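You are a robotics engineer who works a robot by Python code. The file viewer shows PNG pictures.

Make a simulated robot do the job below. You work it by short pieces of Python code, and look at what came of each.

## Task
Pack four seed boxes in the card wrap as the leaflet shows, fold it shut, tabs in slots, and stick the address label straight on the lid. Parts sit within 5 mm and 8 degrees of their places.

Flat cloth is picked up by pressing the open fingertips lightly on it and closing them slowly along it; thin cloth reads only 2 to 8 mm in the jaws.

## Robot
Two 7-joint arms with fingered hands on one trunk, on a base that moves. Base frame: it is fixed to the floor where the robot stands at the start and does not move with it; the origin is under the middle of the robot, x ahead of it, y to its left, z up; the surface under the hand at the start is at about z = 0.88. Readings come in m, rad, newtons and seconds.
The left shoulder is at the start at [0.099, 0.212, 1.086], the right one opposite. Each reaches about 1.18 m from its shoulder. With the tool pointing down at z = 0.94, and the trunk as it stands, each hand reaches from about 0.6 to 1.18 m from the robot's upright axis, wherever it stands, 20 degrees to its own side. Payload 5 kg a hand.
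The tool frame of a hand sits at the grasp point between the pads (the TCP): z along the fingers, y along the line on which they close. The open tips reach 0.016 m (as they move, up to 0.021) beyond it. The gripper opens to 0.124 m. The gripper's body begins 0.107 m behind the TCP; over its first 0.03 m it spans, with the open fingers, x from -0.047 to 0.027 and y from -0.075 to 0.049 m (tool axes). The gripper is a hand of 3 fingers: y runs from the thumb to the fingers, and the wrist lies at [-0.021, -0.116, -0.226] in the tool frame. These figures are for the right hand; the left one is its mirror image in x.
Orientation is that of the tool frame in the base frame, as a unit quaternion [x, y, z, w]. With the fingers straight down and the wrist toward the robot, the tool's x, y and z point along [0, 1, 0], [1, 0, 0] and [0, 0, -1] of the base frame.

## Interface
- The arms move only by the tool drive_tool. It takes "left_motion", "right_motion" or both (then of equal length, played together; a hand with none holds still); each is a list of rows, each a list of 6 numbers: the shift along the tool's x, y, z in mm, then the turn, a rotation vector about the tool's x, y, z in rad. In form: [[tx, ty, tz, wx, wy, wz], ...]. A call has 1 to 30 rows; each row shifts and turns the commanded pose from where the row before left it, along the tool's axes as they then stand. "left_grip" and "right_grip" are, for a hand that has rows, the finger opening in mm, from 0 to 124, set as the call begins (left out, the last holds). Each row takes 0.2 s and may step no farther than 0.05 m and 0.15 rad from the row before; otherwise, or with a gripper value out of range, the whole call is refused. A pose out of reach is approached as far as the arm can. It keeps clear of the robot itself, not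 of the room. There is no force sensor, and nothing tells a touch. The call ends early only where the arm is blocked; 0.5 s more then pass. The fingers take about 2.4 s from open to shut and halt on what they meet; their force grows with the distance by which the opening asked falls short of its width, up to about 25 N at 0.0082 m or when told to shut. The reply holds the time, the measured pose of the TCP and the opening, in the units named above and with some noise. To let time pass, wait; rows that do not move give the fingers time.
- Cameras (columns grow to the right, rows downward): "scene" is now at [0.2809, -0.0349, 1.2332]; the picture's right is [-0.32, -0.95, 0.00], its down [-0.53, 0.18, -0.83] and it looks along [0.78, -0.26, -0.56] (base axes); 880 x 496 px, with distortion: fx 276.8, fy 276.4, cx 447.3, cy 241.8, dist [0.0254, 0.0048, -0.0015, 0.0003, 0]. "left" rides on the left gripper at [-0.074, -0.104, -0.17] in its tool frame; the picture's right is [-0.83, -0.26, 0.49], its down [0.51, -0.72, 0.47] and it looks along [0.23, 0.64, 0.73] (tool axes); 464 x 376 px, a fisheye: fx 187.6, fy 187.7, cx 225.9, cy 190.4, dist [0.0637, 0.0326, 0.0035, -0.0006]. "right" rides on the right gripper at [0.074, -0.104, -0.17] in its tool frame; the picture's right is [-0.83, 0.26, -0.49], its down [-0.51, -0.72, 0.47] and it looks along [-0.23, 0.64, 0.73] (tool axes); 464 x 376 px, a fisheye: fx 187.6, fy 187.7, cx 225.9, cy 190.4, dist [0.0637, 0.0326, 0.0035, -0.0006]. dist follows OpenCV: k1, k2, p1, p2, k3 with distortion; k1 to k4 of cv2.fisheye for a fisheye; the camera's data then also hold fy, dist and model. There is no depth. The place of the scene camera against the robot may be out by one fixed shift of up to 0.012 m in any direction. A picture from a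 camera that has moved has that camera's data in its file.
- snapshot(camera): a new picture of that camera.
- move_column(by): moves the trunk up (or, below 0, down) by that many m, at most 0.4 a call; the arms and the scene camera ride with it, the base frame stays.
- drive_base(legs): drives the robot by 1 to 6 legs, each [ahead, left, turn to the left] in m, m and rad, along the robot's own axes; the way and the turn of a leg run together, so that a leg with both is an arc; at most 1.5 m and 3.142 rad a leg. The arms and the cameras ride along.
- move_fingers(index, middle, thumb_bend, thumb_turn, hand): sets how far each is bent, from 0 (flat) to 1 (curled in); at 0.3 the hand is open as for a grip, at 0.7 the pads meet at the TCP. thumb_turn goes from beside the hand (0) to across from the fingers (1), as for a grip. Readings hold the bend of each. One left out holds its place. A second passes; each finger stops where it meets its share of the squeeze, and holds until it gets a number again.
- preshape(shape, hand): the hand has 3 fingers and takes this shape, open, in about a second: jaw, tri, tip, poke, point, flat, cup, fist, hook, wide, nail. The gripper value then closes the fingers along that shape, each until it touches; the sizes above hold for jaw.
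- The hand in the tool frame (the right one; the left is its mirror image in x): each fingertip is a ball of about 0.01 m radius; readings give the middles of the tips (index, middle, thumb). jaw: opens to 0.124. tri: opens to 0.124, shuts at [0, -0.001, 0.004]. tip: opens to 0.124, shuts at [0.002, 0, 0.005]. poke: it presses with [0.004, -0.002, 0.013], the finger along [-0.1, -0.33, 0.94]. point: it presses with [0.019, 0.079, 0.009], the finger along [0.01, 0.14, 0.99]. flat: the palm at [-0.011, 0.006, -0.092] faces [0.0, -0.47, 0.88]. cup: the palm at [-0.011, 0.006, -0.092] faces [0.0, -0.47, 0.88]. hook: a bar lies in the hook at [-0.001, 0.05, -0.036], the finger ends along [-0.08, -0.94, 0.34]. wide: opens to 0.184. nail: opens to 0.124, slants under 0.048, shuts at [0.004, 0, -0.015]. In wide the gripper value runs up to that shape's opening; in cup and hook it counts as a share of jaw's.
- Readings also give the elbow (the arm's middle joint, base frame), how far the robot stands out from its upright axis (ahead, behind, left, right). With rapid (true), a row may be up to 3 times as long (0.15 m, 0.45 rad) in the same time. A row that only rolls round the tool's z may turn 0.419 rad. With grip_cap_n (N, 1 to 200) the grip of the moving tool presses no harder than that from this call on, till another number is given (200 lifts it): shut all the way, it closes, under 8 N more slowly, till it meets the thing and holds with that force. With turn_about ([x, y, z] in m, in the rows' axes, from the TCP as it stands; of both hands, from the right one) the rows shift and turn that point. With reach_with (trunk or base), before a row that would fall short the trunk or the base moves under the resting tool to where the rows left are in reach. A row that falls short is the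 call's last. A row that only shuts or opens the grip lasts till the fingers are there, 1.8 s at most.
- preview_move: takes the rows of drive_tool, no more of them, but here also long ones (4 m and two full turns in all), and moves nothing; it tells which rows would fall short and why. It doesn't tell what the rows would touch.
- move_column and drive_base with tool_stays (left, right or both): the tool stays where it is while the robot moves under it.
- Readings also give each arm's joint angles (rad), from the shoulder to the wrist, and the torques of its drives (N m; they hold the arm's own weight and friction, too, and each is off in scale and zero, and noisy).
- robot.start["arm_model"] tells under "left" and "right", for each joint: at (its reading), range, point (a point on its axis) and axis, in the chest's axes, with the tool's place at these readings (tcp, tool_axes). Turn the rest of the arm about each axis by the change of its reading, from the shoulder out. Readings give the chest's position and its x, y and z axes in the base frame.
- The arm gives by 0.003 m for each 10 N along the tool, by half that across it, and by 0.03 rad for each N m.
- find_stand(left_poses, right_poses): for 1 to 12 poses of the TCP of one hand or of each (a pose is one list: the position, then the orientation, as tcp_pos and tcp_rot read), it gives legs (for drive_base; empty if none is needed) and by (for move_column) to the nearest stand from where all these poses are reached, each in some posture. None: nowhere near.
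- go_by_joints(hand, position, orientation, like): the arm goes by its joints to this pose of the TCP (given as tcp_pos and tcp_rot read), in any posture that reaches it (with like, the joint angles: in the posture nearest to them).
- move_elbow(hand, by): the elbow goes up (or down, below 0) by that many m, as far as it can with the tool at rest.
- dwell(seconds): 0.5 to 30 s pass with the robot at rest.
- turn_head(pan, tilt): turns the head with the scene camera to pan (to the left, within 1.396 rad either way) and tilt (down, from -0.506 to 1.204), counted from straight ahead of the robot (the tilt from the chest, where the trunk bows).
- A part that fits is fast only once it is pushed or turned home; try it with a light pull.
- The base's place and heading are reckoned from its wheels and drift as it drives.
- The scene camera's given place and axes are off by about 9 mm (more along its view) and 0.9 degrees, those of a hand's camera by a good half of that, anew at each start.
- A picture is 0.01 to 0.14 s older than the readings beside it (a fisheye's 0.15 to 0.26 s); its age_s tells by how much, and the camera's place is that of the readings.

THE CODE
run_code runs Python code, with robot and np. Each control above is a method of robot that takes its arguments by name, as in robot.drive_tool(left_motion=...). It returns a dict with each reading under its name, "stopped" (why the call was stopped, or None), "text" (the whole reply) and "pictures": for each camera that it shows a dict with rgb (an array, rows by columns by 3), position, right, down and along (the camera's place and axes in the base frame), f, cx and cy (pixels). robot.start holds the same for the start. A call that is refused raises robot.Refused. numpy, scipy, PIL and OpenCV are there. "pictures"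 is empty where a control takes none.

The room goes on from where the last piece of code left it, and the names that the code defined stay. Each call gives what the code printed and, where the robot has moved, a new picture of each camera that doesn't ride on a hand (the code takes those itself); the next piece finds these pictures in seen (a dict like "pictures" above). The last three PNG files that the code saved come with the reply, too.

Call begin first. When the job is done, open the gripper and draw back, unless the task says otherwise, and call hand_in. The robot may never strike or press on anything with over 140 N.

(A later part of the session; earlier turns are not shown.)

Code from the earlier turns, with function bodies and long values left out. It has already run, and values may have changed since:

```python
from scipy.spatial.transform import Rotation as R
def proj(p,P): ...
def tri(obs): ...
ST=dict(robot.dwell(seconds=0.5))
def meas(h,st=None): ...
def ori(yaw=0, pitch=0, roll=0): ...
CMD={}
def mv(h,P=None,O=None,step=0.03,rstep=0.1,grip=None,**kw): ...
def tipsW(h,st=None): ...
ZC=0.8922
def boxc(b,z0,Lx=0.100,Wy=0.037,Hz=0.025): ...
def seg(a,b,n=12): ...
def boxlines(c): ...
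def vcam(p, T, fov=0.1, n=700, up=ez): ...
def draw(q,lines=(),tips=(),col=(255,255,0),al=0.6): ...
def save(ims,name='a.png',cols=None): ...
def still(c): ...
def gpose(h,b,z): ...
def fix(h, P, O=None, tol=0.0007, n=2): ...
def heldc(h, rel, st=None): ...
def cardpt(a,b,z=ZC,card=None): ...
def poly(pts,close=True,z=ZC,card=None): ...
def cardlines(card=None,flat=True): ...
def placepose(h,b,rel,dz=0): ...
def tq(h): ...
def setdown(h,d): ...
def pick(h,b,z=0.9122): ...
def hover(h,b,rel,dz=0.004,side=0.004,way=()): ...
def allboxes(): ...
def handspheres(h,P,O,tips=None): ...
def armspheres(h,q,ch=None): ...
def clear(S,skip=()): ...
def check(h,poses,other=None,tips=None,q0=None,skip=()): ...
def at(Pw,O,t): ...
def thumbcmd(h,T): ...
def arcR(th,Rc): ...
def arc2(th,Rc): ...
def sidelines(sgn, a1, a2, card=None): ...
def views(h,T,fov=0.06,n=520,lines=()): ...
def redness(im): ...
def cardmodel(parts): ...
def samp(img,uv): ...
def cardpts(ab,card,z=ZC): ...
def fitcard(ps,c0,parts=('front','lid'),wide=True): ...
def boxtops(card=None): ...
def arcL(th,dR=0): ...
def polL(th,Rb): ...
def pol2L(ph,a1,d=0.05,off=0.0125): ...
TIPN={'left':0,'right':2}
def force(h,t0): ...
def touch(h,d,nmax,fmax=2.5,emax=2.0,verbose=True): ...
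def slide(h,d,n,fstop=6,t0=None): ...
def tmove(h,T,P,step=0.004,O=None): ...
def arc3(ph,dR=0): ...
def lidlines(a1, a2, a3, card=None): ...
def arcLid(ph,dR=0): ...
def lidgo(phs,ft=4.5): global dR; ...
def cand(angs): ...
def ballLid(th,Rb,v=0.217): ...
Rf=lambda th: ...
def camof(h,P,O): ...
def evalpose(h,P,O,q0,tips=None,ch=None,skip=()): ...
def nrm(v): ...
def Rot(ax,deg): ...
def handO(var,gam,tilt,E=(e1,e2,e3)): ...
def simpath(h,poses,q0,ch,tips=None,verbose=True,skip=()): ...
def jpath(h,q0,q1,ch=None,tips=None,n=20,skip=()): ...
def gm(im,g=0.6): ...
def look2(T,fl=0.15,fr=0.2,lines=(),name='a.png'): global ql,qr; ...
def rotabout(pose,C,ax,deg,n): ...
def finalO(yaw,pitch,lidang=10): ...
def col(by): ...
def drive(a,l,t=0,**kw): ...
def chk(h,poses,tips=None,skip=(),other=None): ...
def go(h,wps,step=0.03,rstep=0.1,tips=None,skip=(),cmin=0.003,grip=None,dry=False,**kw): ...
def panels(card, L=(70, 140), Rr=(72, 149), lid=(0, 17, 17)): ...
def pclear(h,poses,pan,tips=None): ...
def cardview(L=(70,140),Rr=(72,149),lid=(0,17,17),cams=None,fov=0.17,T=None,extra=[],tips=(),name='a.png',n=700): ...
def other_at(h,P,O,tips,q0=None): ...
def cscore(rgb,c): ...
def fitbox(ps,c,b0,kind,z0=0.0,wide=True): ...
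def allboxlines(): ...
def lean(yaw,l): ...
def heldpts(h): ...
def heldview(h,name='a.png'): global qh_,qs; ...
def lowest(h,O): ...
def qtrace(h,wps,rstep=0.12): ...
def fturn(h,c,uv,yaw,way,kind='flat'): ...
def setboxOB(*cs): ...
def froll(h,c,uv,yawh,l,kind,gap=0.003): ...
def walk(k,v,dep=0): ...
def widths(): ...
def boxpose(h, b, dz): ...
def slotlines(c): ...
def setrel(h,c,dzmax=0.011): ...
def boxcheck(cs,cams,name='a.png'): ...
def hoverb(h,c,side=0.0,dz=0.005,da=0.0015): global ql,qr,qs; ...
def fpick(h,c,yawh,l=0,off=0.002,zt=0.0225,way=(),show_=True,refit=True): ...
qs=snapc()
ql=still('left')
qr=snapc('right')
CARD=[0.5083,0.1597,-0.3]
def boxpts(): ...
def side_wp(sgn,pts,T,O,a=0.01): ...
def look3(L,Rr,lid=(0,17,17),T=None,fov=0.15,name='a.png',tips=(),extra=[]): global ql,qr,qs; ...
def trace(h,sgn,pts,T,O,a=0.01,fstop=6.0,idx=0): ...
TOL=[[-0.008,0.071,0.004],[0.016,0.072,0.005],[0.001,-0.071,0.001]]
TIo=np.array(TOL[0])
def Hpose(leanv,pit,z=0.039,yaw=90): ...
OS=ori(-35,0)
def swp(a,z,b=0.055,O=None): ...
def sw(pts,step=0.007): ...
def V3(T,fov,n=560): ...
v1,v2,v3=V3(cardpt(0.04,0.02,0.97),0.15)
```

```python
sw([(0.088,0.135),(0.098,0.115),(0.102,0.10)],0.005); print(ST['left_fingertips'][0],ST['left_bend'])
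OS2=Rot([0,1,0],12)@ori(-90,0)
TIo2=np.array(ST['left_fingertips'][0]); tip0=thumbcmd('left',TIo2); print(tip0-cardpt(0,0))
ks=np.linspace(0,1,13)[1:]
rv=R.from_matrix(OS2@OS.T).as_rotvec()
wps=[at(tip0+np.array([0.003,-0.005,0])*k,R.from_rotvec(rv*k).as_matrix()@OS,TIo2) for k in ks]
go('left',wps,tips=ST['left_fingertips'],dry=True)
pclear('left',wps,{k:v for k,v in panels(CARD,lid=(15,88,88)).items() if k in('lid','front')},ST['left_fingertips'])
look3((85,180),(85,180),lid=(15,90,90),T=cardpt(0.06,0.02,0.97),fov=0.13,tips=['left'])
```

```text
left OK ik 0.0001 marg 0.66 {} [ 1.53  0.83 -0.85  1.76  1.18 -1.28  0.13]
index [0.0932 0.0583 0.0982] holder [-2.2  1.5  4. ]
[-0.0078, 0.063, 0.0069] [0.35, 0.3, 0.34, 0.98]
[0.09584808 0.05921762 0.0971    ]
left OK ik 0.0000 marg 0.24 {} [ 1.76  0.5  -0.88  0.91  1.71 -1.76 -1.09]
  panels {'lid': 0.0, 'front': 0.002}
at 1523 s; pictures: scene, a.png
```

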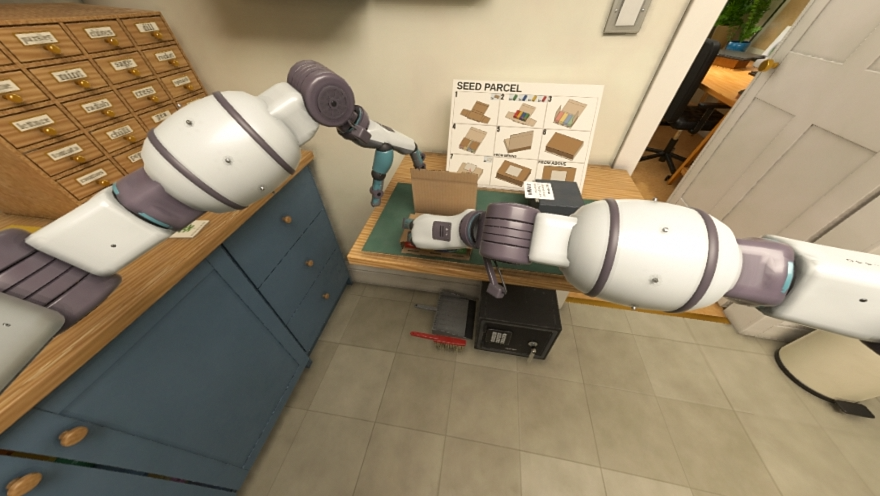

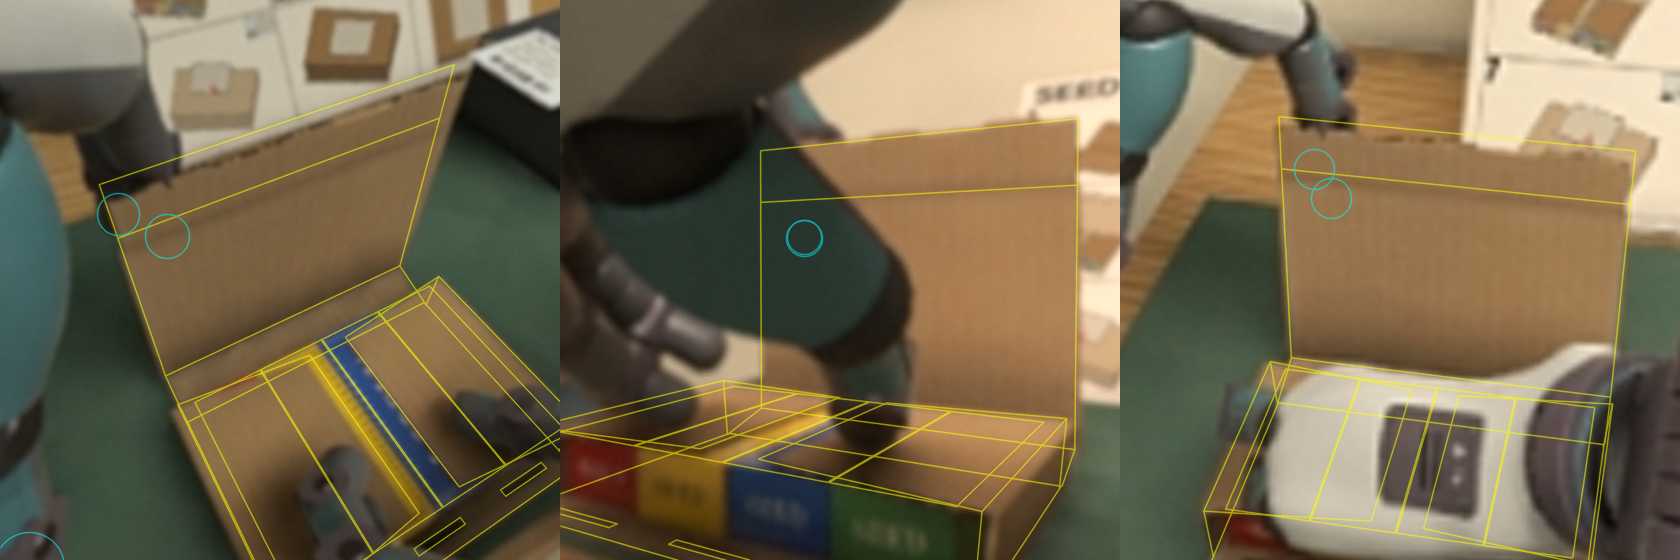

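```python
look3((85,180),(85,180),lid=(10,93,93),T=cardpt(0.03,0,ZC+0.05),fov=0.22)
print(tipsW('left')-cardpt(0,0)); print(tipsW('right')-cardpt(0,0))
for w in wps: print(w[0].round(4))
print(ST['left_bend'],ST['right_bend'],ST['left_fingertips'])
from PIL import Image
Image.fromarray(qs['rgb']).resize((1760,992)).save('b.png')
```

```text
[[ 0.099365    0.05260875  0.10097233]
 [ 0.11445467  0.07316991  0.10020377]
 [-0.01217441  0.14270398  0.1027158 ]]
[[-0.03778537  0.03619214  0.03797166]
 [-0.0214924   0.03578671  0.05615502]
 [-0.02735297 -0.03337112  0.03880715]]
[0.5609 0.2647 0.9966]
[0.5651 0.2677 0.9968]
[0.5696 0.2703 0.997 ]
[0.5742 0.2726 0.9971]
[0.5791 0.2745 0.9971]
[0.5842 0.2761 0.997 ]
[0.5893 0.2772 0.9968]
[0.5946 0.278  0.9965]
[0.6    0.2783 0.9961]
[0.6054 0.2783 0.9956]
[0.6108 0.2778 0.9951]
[0.6162 0.2769 0.9944]
[0.3, 0.3, 0.34, 0.97] [0.54, 0.54, 0.55, 1.0] [[-0.0089, 0.0713, 0.0043], [0.0166, 0.0717, 0.0051], [0.0, -0.0718, 0.0022]]
at 1526 s; pictures: scene, a.png, b.png
```

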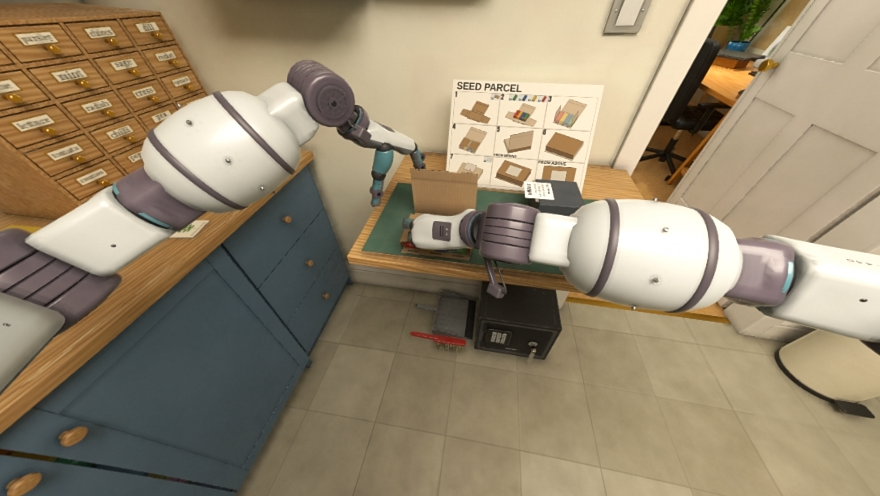

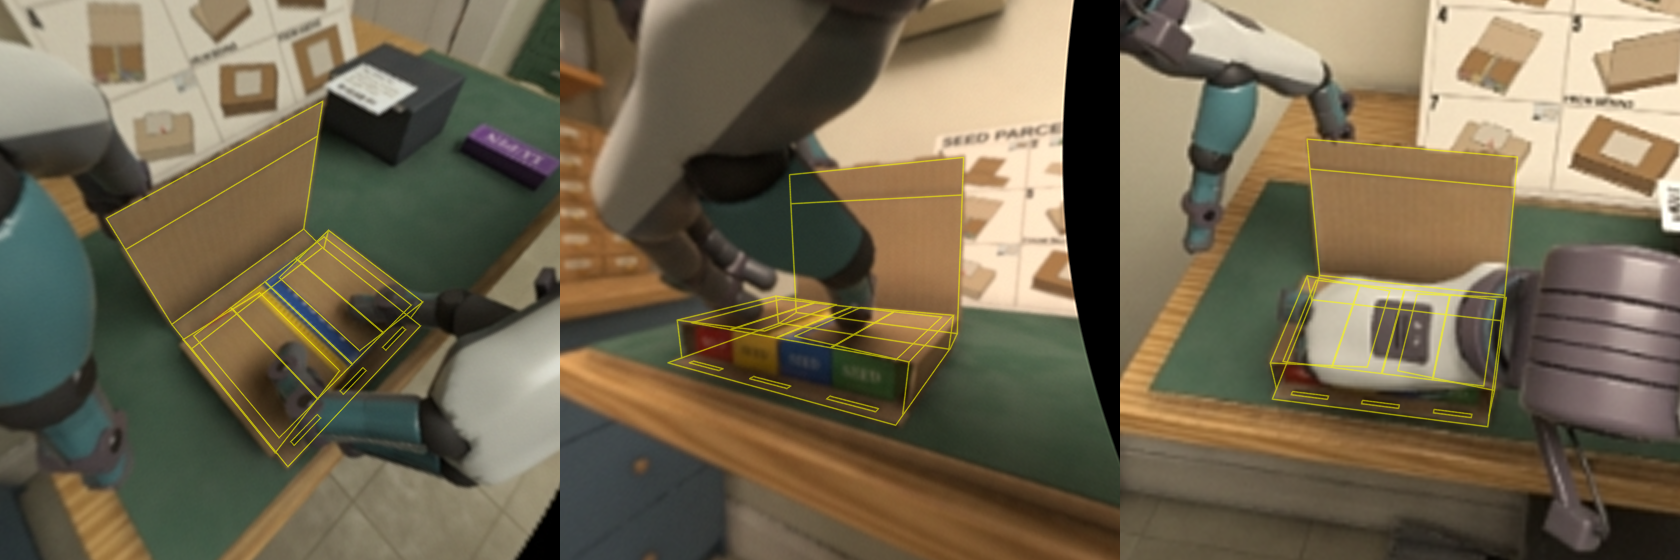

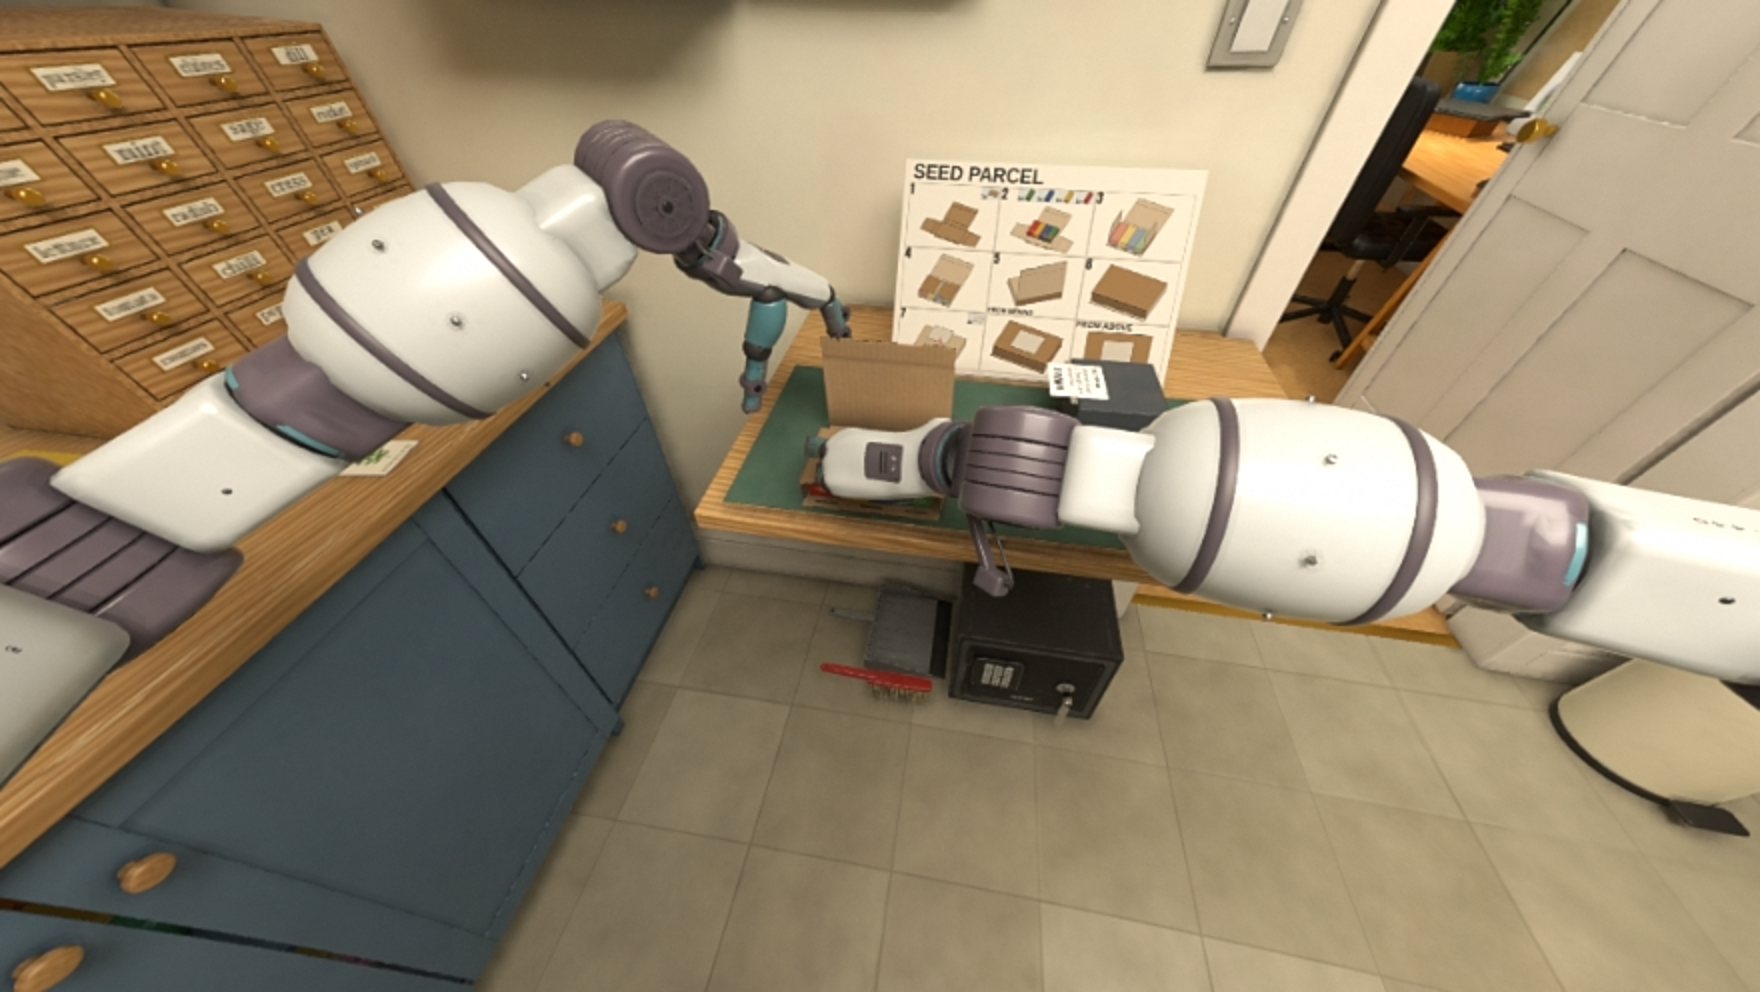

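```python
print(TIo,TOL,OS2.round(3))
P0,O_0=CMD['left']
tip0=P0+O_0@np.array(TIo); print(tip0-cardpt(0,0))
from scipy.spatial.transform import Slerp
sl=Slerp([0,1],R.from_matrix([O_0,OS2]))
tip1=cardpt(0.093,0.055,ZC+0.098)
wps=[at(tip0+(tip1-tip0)*s,sl(s).as_matrix(),TIo) for s in np.linspace(0,1,13)[1:]]
pclear('left',wps,panels(CARD,(85,180),(85,180),(10,93,93)),TOL)
go('left',wps,tips=TOL)
look3((85,180),(85,180),lid=(10,93,93),T=cardpt(0.05,0.02,ZC+0.06),fov=0.22)
print(tipsW('left')-cardpt(0,0),ST['left_bend'])
```

```text
[-0.008  0.071  0.004] [[-0.008, 0.071, 0.004], [0.016, 0.072, 0.005], [0.001, -0.071, 0.001]] [[ 0.978  0.    -0.208]
 [ 0.    -1.     0.   ]
 [-0.208 -0.    -0.978]]
[0.10228658 0.05446518 0.1       ]
  panels {'lid': 0.005, 'front': 0.009}
left OK ik 0.0000 marg 0.24 {} [ 1.75  0.52 -0.88  0.94  1.72 -1.77 -1.09]
[[0.09203086 0.05425579 0.099981  ]
 [0.1157963  0.05413636 0.09347642]
 [0.10092743 0.19771083 0.09991915]] [0.3, 0.3, 0.34, 0.97]
at 1531 s; pictures: scene, a.png
```

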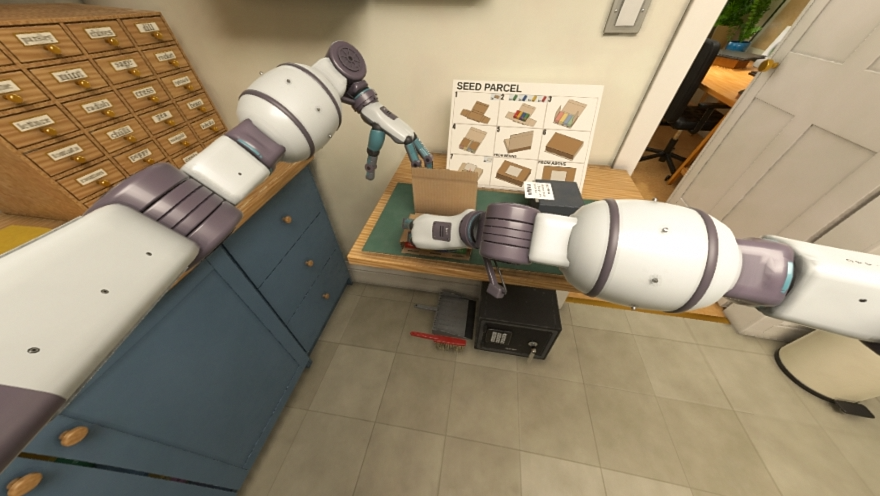

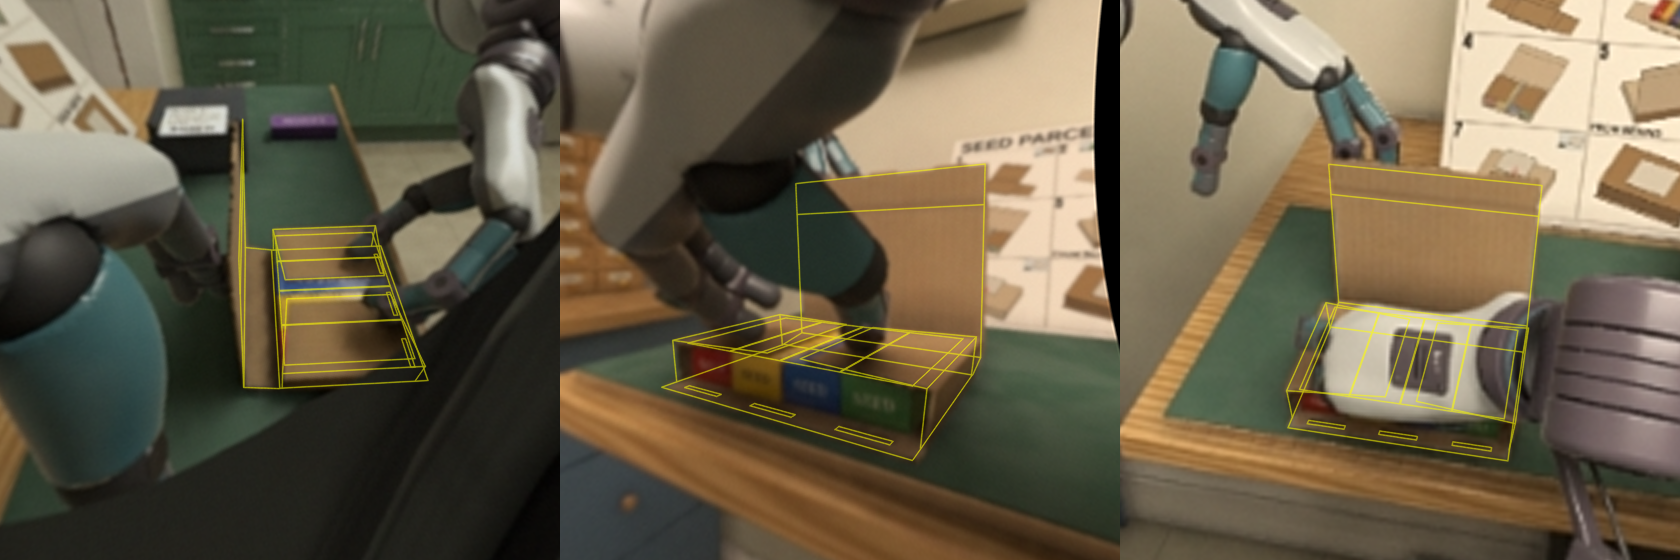

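```python
OS=OS2
sw([(0.096,0.085),(0.097,0.06),(0.097,0.036)],step=0.01)
look3((85,180),(85,180),lid=(5,88,88),T=cardpt(0.06,0.06,ZC+0.06),fov=0.2)
print(tipsW('left')-cardpt(0,0),ST['left_bend'])
```

```text
left OK ik 0.0001 marg 0.24 {} [ 1.69  0.5  -0.88  0.89  1.68 -1.72 -1.16]
index [0.0959 0.0516 0.0386] holder [-1.8  0.6  5.4]
[[0.09595787 0.05177106 0.0385431 ]
 [0.1205263  0.05359791 0.03146109]
 [0.10537434 0.19714142 0.03793413]] [0.28, 0.3, 0.34, 0.97]
at 1536 s; pictures: scene, a.png
```

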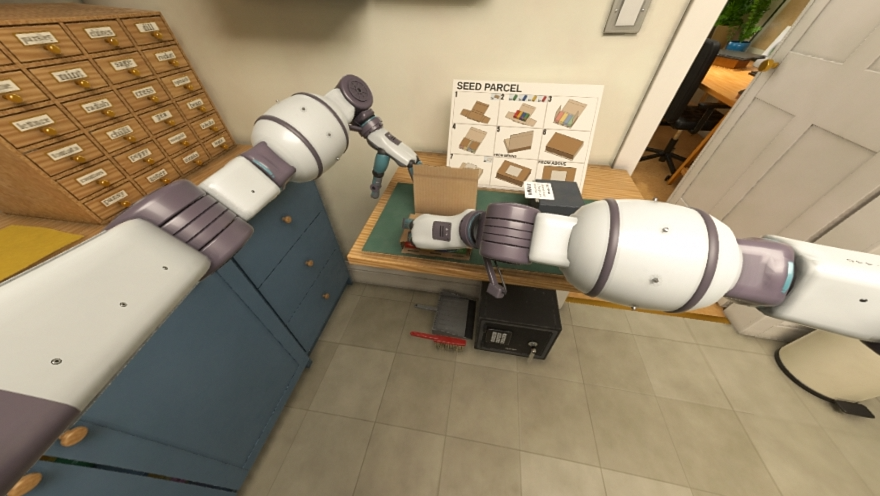

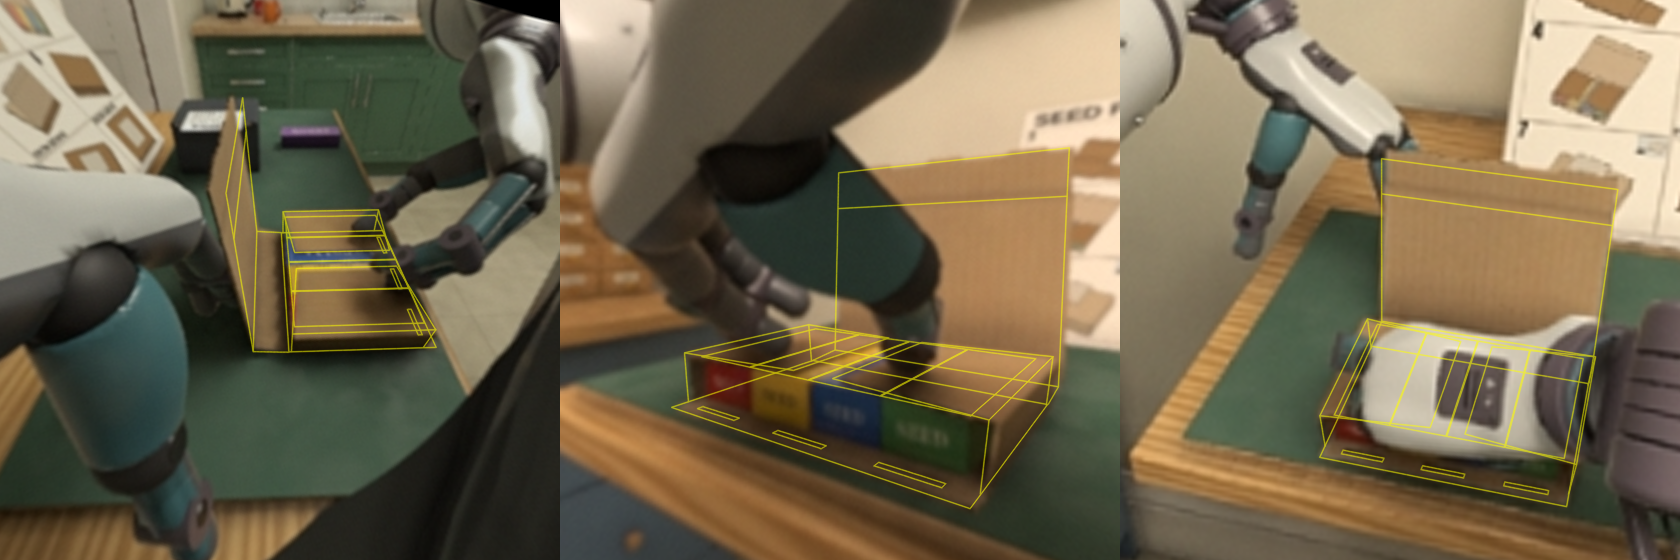

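```python
def ballc(a1,th,L,r=0.011):
    a1,th=np.radians([a1,th]); return (0.054+0.0285*np.cos(a1)+L*np.cos(th)+r*np.sin(th), 0.0285*np.sin(a1)+L*np.sin(th)-r*np.cos(th))
print(ballc(3,84,0.036))
pts=[ballc(a1,a1+81,0.035) for a1 in (8,14,20,26,32,36)]; print(np.round(pts,4))
sw(pts,step=0.006)
look3((85,180),(85,180),lid=(36,117,117),T=cardpt(0.04,0.06,ZC+0.06),fov=0.2)
print(tipsW('left')-cardpt(0,0),ST['left_bend'])
```

```text
(np.float64(0.09716370726719188), np.float64(0.03614454989023755))
[[0.0938 0.0388]
 [0.0896 0.0427]
 [0.0849 0.0462]
 [0.0799 0.0492]
 [0.0746 0.0516]
 [0.071  0.0529]]
left OK ik 0.0001 marg 0.29 {} [ 1.66  0.56 -0.87  1.04  1.71 -1.72 -1.07]
index [0.0714 0.0519 0.0547] holder [-1.5  0.8  5.4]
[[0.071479   0.05198083 0.05448075]
 [0.09488985 0.05305871 0.04774575]
 [0.07945479 0.19657068 0.05424911]] [0.28, 0.3, 0.34, 0.97]
at 1540 s; pictures: scene, a.png
```

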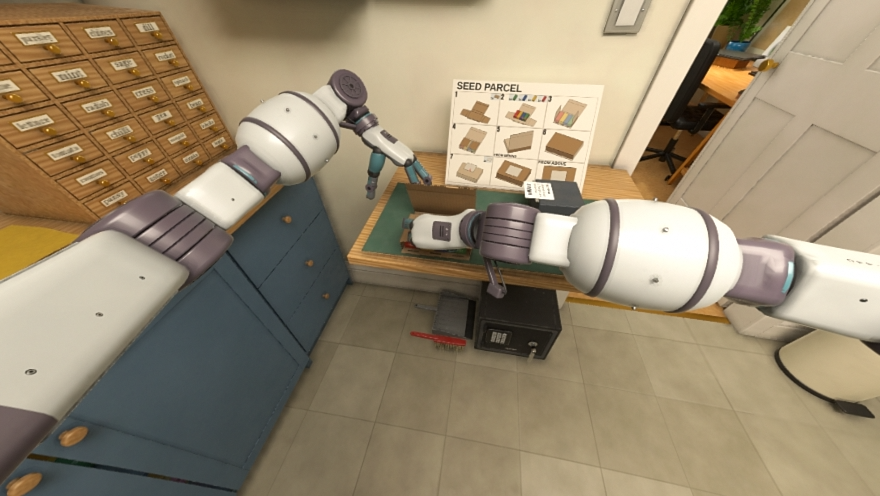

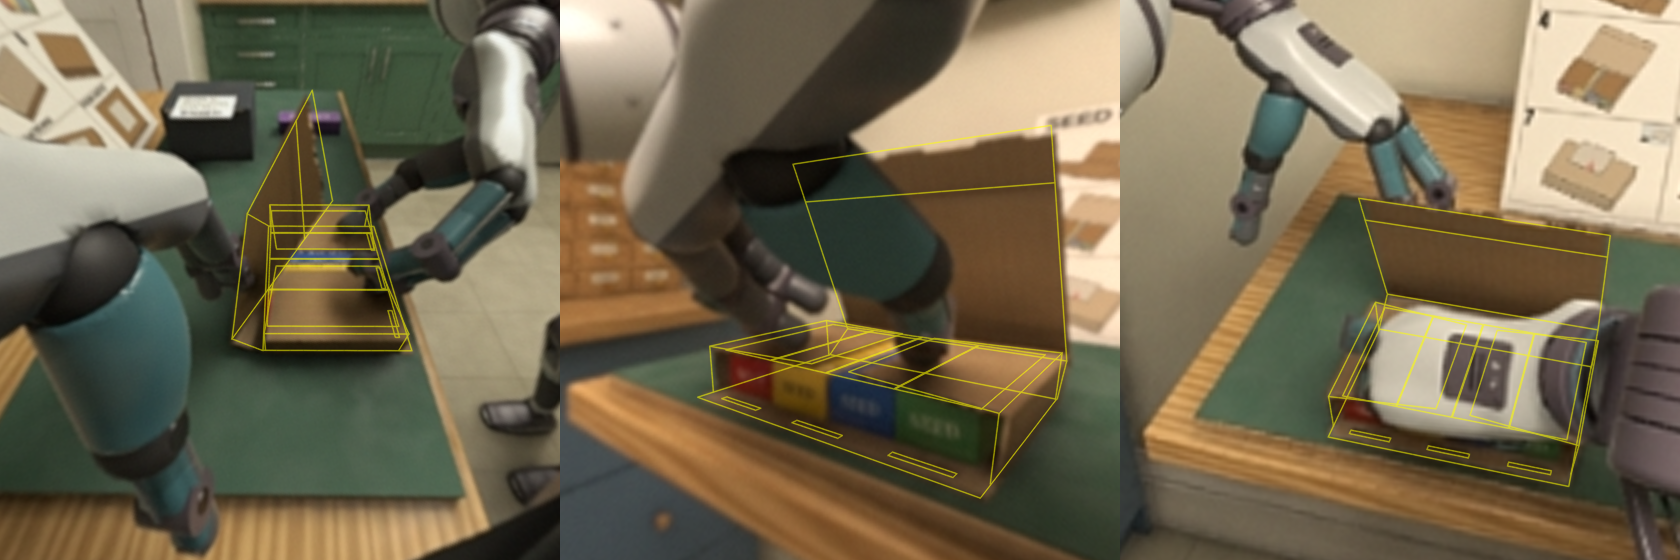

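```python
import cv2
def plane_view(p,b=0.081,ar=(-0.1,0.12),zr=(-0.015,0.165),s=5000,lid=None,flip=True,card=None,grid=0.02,g=1.0):
    A=np.arange(ar[0],ar[1],1/s); Z=np.arange(zr[1],zr[0],-1/s)
    if flip: A=A[::-1]
    AA,ZZ=np.meshgrid(A,Z); c=card or CARD; t=np.radians(c[2])
    X=np.stack([c[0]+AA*np.cos(t)-b*np.sin(t),c[1]+AA*np.sin(t)+b*np.cos(t),ZC+ZZ],-1).reshape(-1,3)
    uv=proj(p,X).astype(np.float32).reshape(len(Z),len(A),2)
    im=cv2.remap(p['rgb'],uv[...,0],uv[...,1],cv2.INTER_CUBIC)
    if g!=1: im=(255*(im/255.)**g).astype(np.uint8)
    im=np.ascontiguousarray(im)
    px=lambda a,z:(int(round((ar[1]-a)*s if flip else (a-ar[0])*s)),int(round((zr[1]-z)*s)))
    for a in np.arange(np.ceil(ar[0]/grid)*grid,ar[1],grid):
        for z in np.arange(np.ceil(zr[0]/grid)*grid,zr[1],grid): cv2.circle(im,px(a,z),1,(255,255,255),-1)
        cv2.putText(im,'%d'%round(a*1000),(px(a,0)[0]-10,im.shape[0]-4),0,0.4,(255,255,0),1)
    for z in np.arange(np.ceil(zr[0]/grid)*grid,zr[1],grid): cv2.putText(im,'%d'%round(z*1000),(2,px(0,z)[1]+4),0,0.4,(255,255,0),1)
    pts=[(-0.0655,0),(0.054,0)]
    if lid is not None:
        for L_,a in zip((0.0285,0.111,0.0275),lid): pts.append((pts[-1][0]+L_*np.cos(np.radians(a)),pts[-1][1]+L_*np.sin(np.radians(a))))
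    for q in pts: cv2.circle(im,px(*q),4,(255,0,0),1)
    return im
im=plane_view(ql,lid=(36,117,117),g=0.7); Image.fromarray(im).save('a.png')
```

```text
at 1540 s; pictures: a.png
```

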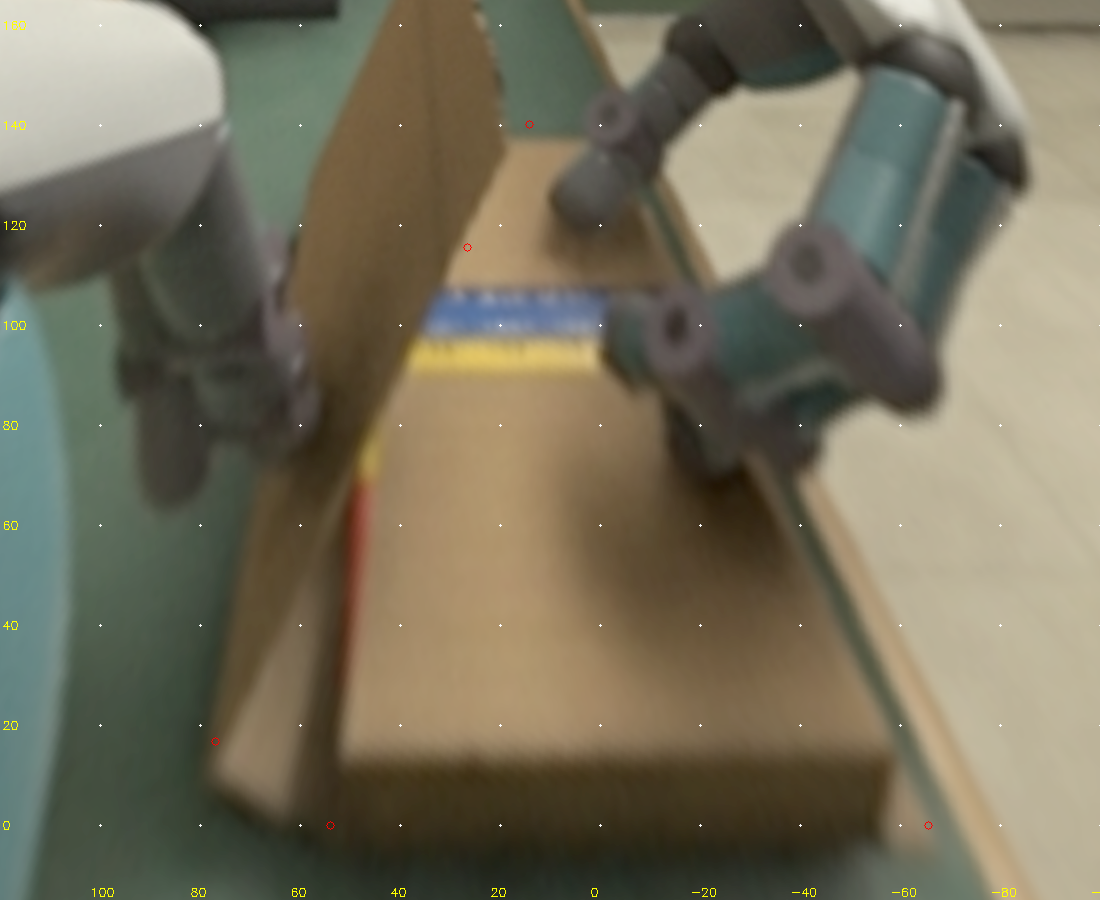

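```python
for a1,th in ((55,130),(55,138),(60,142),(65,146),(90,135),(90,140),(90,145),(95,150)):
    print(a1,th,end=''); pclear('right',[meas('right')],{k:v for k,v in panels(CARD,(85,180),(85,180),(a1,th,th)).items() if k in('lid','front')},ST['right_fingertips'])
pts=[ballc(a1,th,L) for a1,th,L in ((42,121,0.035),(48,126,0.035),(54,130,0.035),(60,134,0.035))]; print(np.round(pts,4))
sw(pts,step=0.006)
look3((85,180),(85,180),lid=(54,134,134),T=cardpt(0.02,0.06,ZC+0.06),fov=0.2,name='b.png')
print(tipsW('left')-cardpt(0,0),ST['left_bend'])
im=plane_view(ql,lid=(54,134,134),g=0.7); Image.fromarray(im).save('a.png')
```

```text
55 130  panels {}
55 138  panels {'lid': 0.025, 'front': 0.025}
60 142  panels {'lid': 0.017, 'front': 0.016}
65 146  panels {'lid': 0.009, 'front': 0.005}
90 135  panels {'lid': 0.022, 'front': 0.024}
90 140  panels {'lid': 0.015, 'front': 0.014}
90 145  panels {'lid': 0.005, 'front': 0.002}
95 150  panels {'lid': -0.006, 'front': -0.011}
[[0.0666 0.0547]
 [0.0614 0.056 ]
 [0.0567 0.0569]
 [0.0518 0.0575]]
left OK ik 0.0001 marg 0.29 {} [ 1.63  0.6  -0.85  1.13  1.72 -1.71 -1.02]
index [0.0509 0.0518 0.0591] holder [-1.6  0.7  5.2]
[[0.05049799 0.05173904 0.05979985]
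 [0.07496681 0.05460562 0.05227924]
 [0.05950881 0.19812808 0.05849008]] [0.28, 0.3, 0.34, 0.97]
at 1544 s; pictures: scene, b.png, a.png
```

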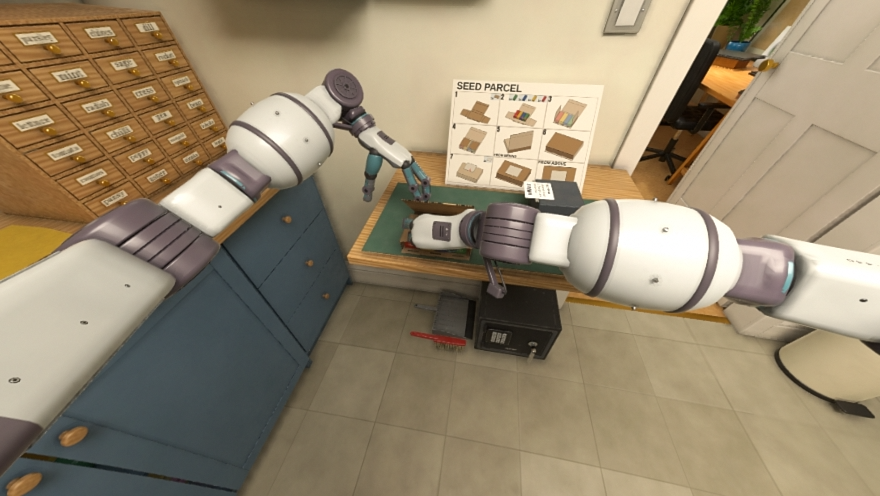

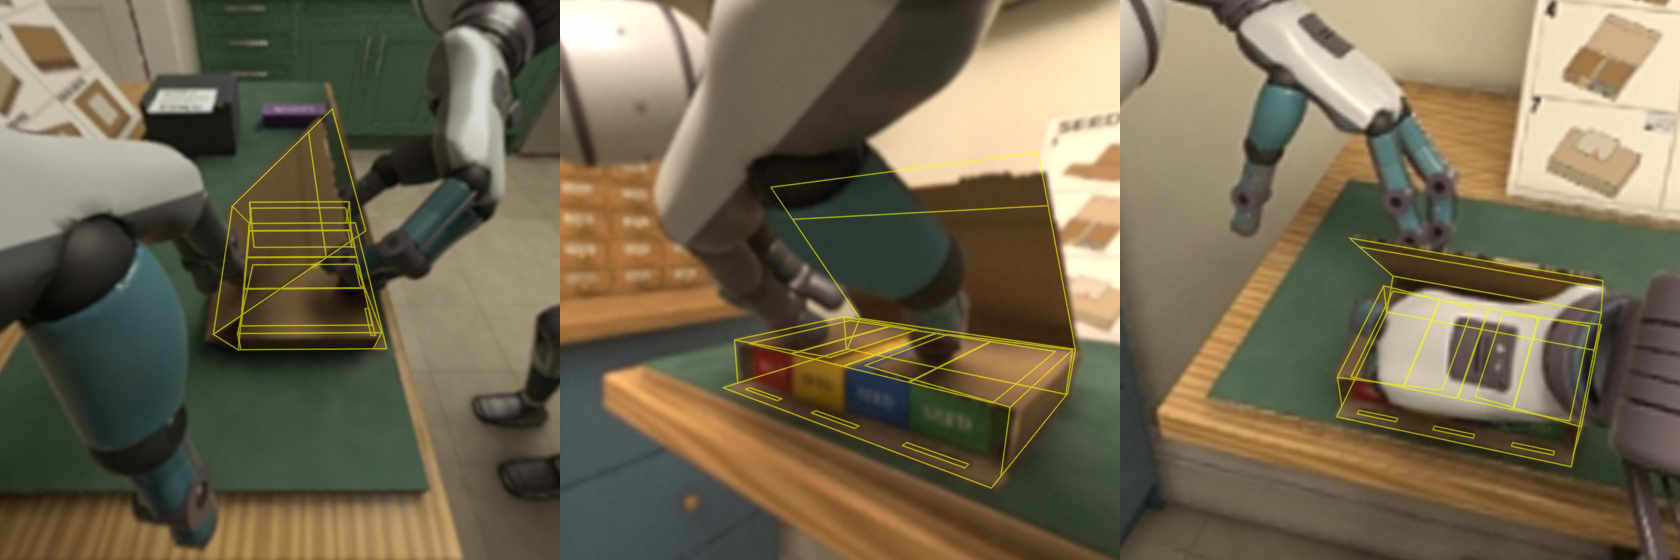

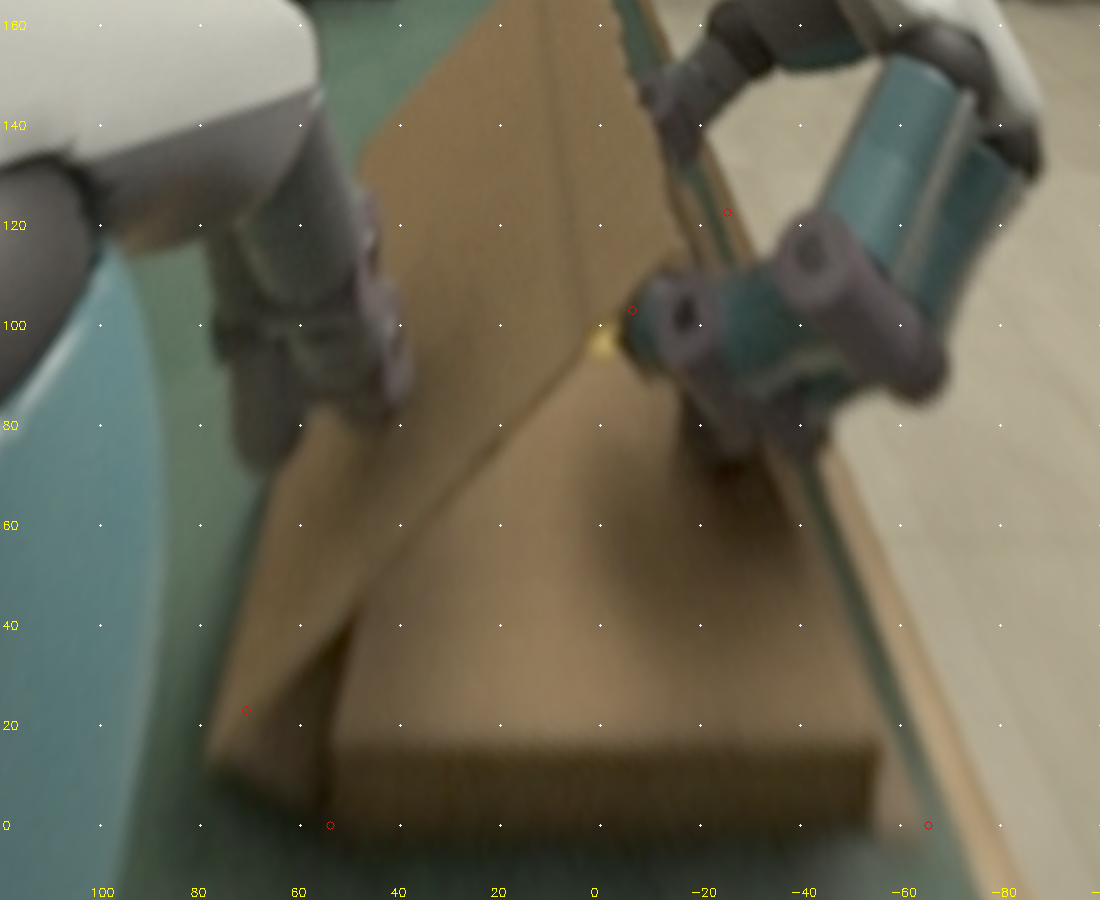

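```python
def OL(le): return Rot([0,1,0],le)@ori(-90,0)
path=[((0.062,0.056),11),((0.074,0.05),9),((0.084,0.04),6),((0.092,0.028),3),((0.095,0.02),1)]
w=[swp(a,z,O=OL(le)) for (a,z),le in path]
go('left',w,tips=TOL,step=0.007,skip=('table',))
OS=OL(1)
look3((85,180),(85,180),lid=(15,100,100),T=cardpt(0.05,0.06,ZC+0.04),fov=0.16,name='b.png')
print(tipsW('left')-cardpt(0,0),ST['left_bend'])
im=plane_view(ql,lid=(15,100,100),g=0.7); Image.fromarray(im).save('a.png')
```

```text
left OK ik 0.0001 marg 0.30 {} [ 1.6   0.59 -0.84  1.12  1.63 -1.56 -1.17]
[[0.09476836 0.06010682 0.01893266]
 [0.11906525 0.05431656 0.01967687]
 [0.10304683 0.19787065 0.02311979]] [0.32, 0.3, 0.34, 0.97]
at 1550 s; pictures: scene, b.png, a.png
```

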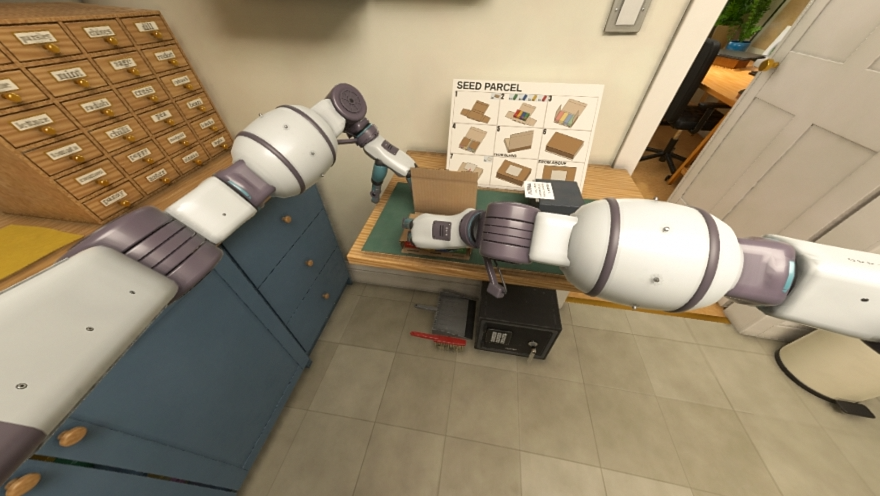

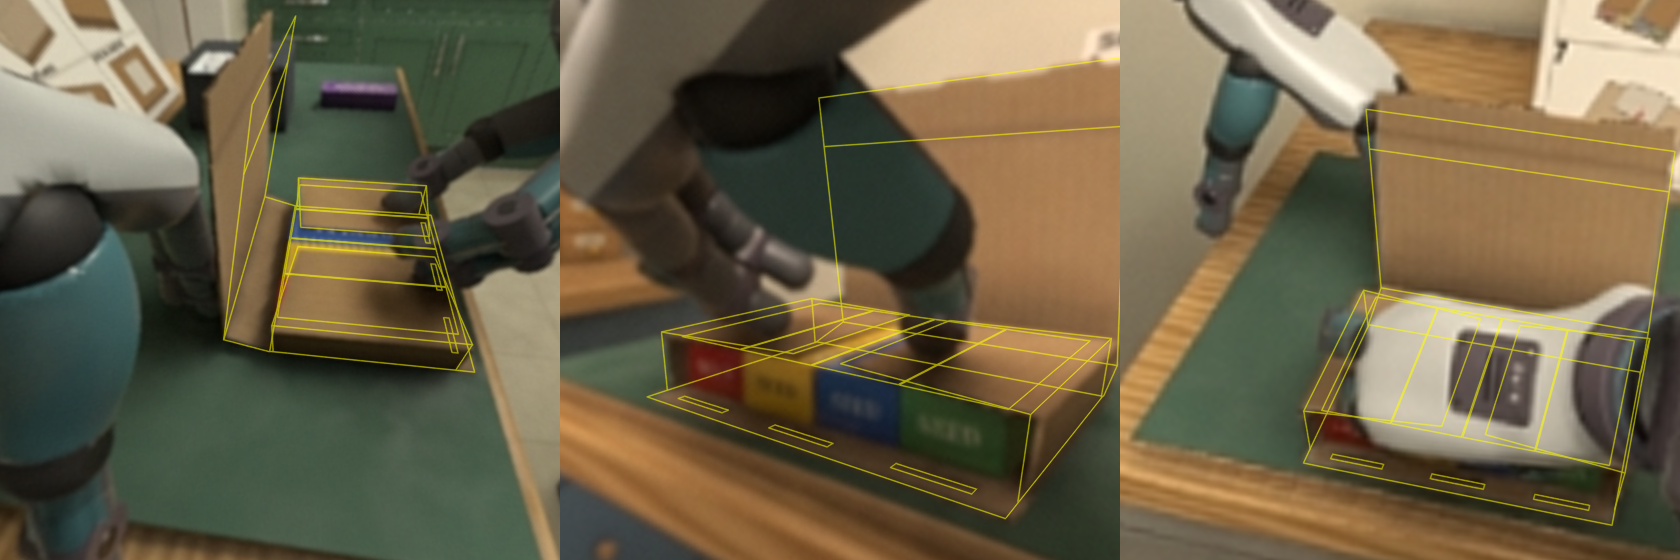

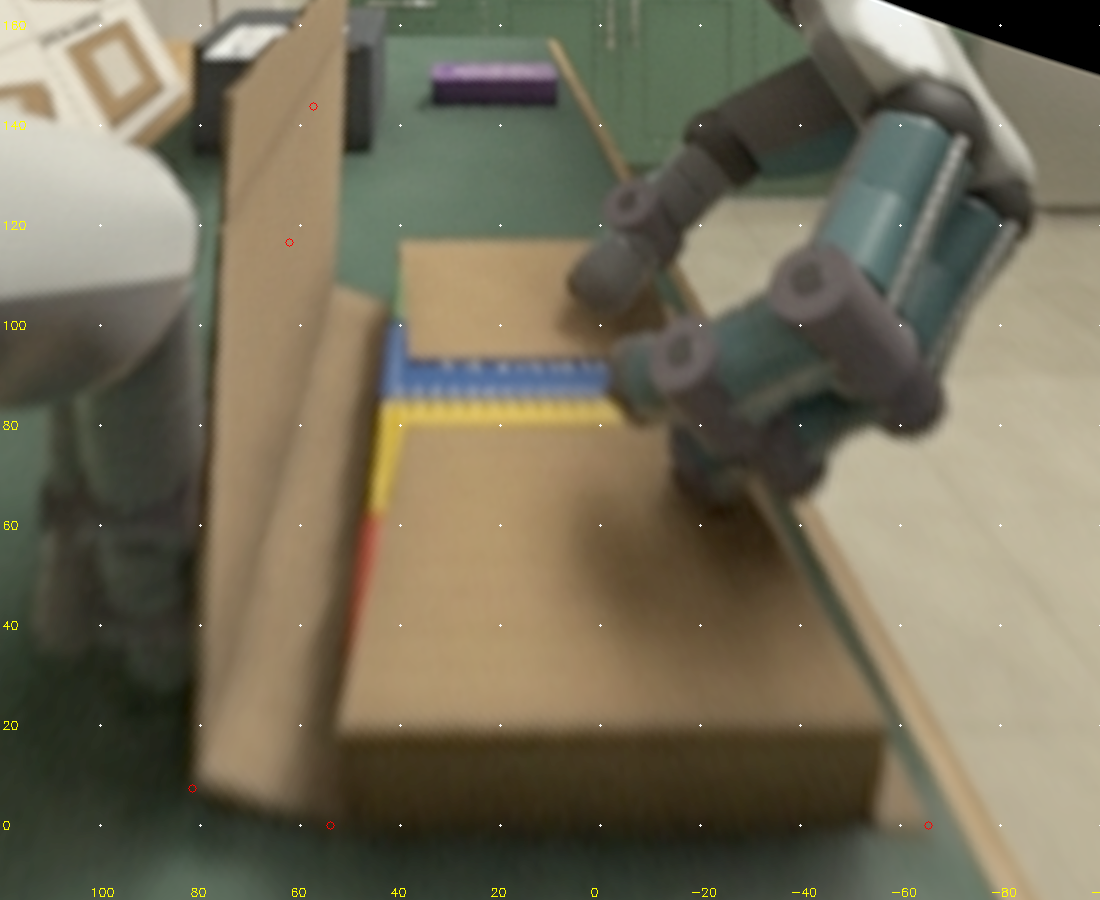

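```python
def H2(a1): return np.array([0.054+0.0285*np.cos(np.radians(a1)),0.0285*np.sin(np.radians(a1))])
def arc(pts,O,t0=None,fstop=8,b=0.055):
    TIPN['left']=0; t0=tq('left') if t0 is None else t0
    for a,z in pts:
        P,O_=swp(a,z,b,O); mv('left',P,O_,step=0.004); f=force('left',t0)
        print(np.round((a,z),4),'tip',(tipsW('left')[0]-cardpt(0,0)).round(4),'F',f.round(1),ST['left_bend'][:2])
        if np.linalg.norm(f)>fstop: print('force stop'); break
    return t0
OS=OL(3)
go('left',[swp(0.0945,0.0165)],tips=TOL,step=0.004,skip=('table',))
t0=arc([H2(a)+(0.0095,0.006) for a in (20,26,32,38,44,50,56)],OS)
look3((85,180),(85,180),lid=(55,128,128),T=cardpt(0.05,0.06,ZC+0.04),fov=0.16,name='b.png')
im=plane_view(ql,lid=(55,128,128),g=0.7); Image.fromarray(im).save('a.png')
```

```text
left OK ik 0.0000 marg 0.43 {} [ 1.61  0.58 -0.86  1.09  1.65 -1.58 -1.17]
[0.0903 0.0157] tip [0.0911 0.0555 0.0167] F [ 0.9  0.9 -0.3] [0.31, 0.3]
[0.0891 0.0185] tip [0.0888 0.0518 0.0211] F [ 1.4  0.7 -0.9] [0.28, 0.3]
[0.0877 0.0211] tip [0.0866 0.0541 0.0228] F [ 1.6 -0.5 -0.6] [0.3, 0.3]
[0.086  0.0235] tip [0.0868 0.0545 0.0253] F [ 1.8 -1.1 -1. ] [0.3, 0.3]
[0.084  0.0258] tip [0.0847 0.0536 0.0264] F [ 2.6 -1.2 -1.6] [0.3, 0.3]
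[0.0818 0.0278] tip [0.0822 0.0539 0.0299] F [ 3.  -1.  -0.1] [0.32, 0.3]
[0.0794 0.0296] tip [0.0807 0.0614 0.0311] F [ 3.7 -2.2  1.6] [0.35, 0.3]
at 1559 s; pictures: scene, b.png, a.png
```

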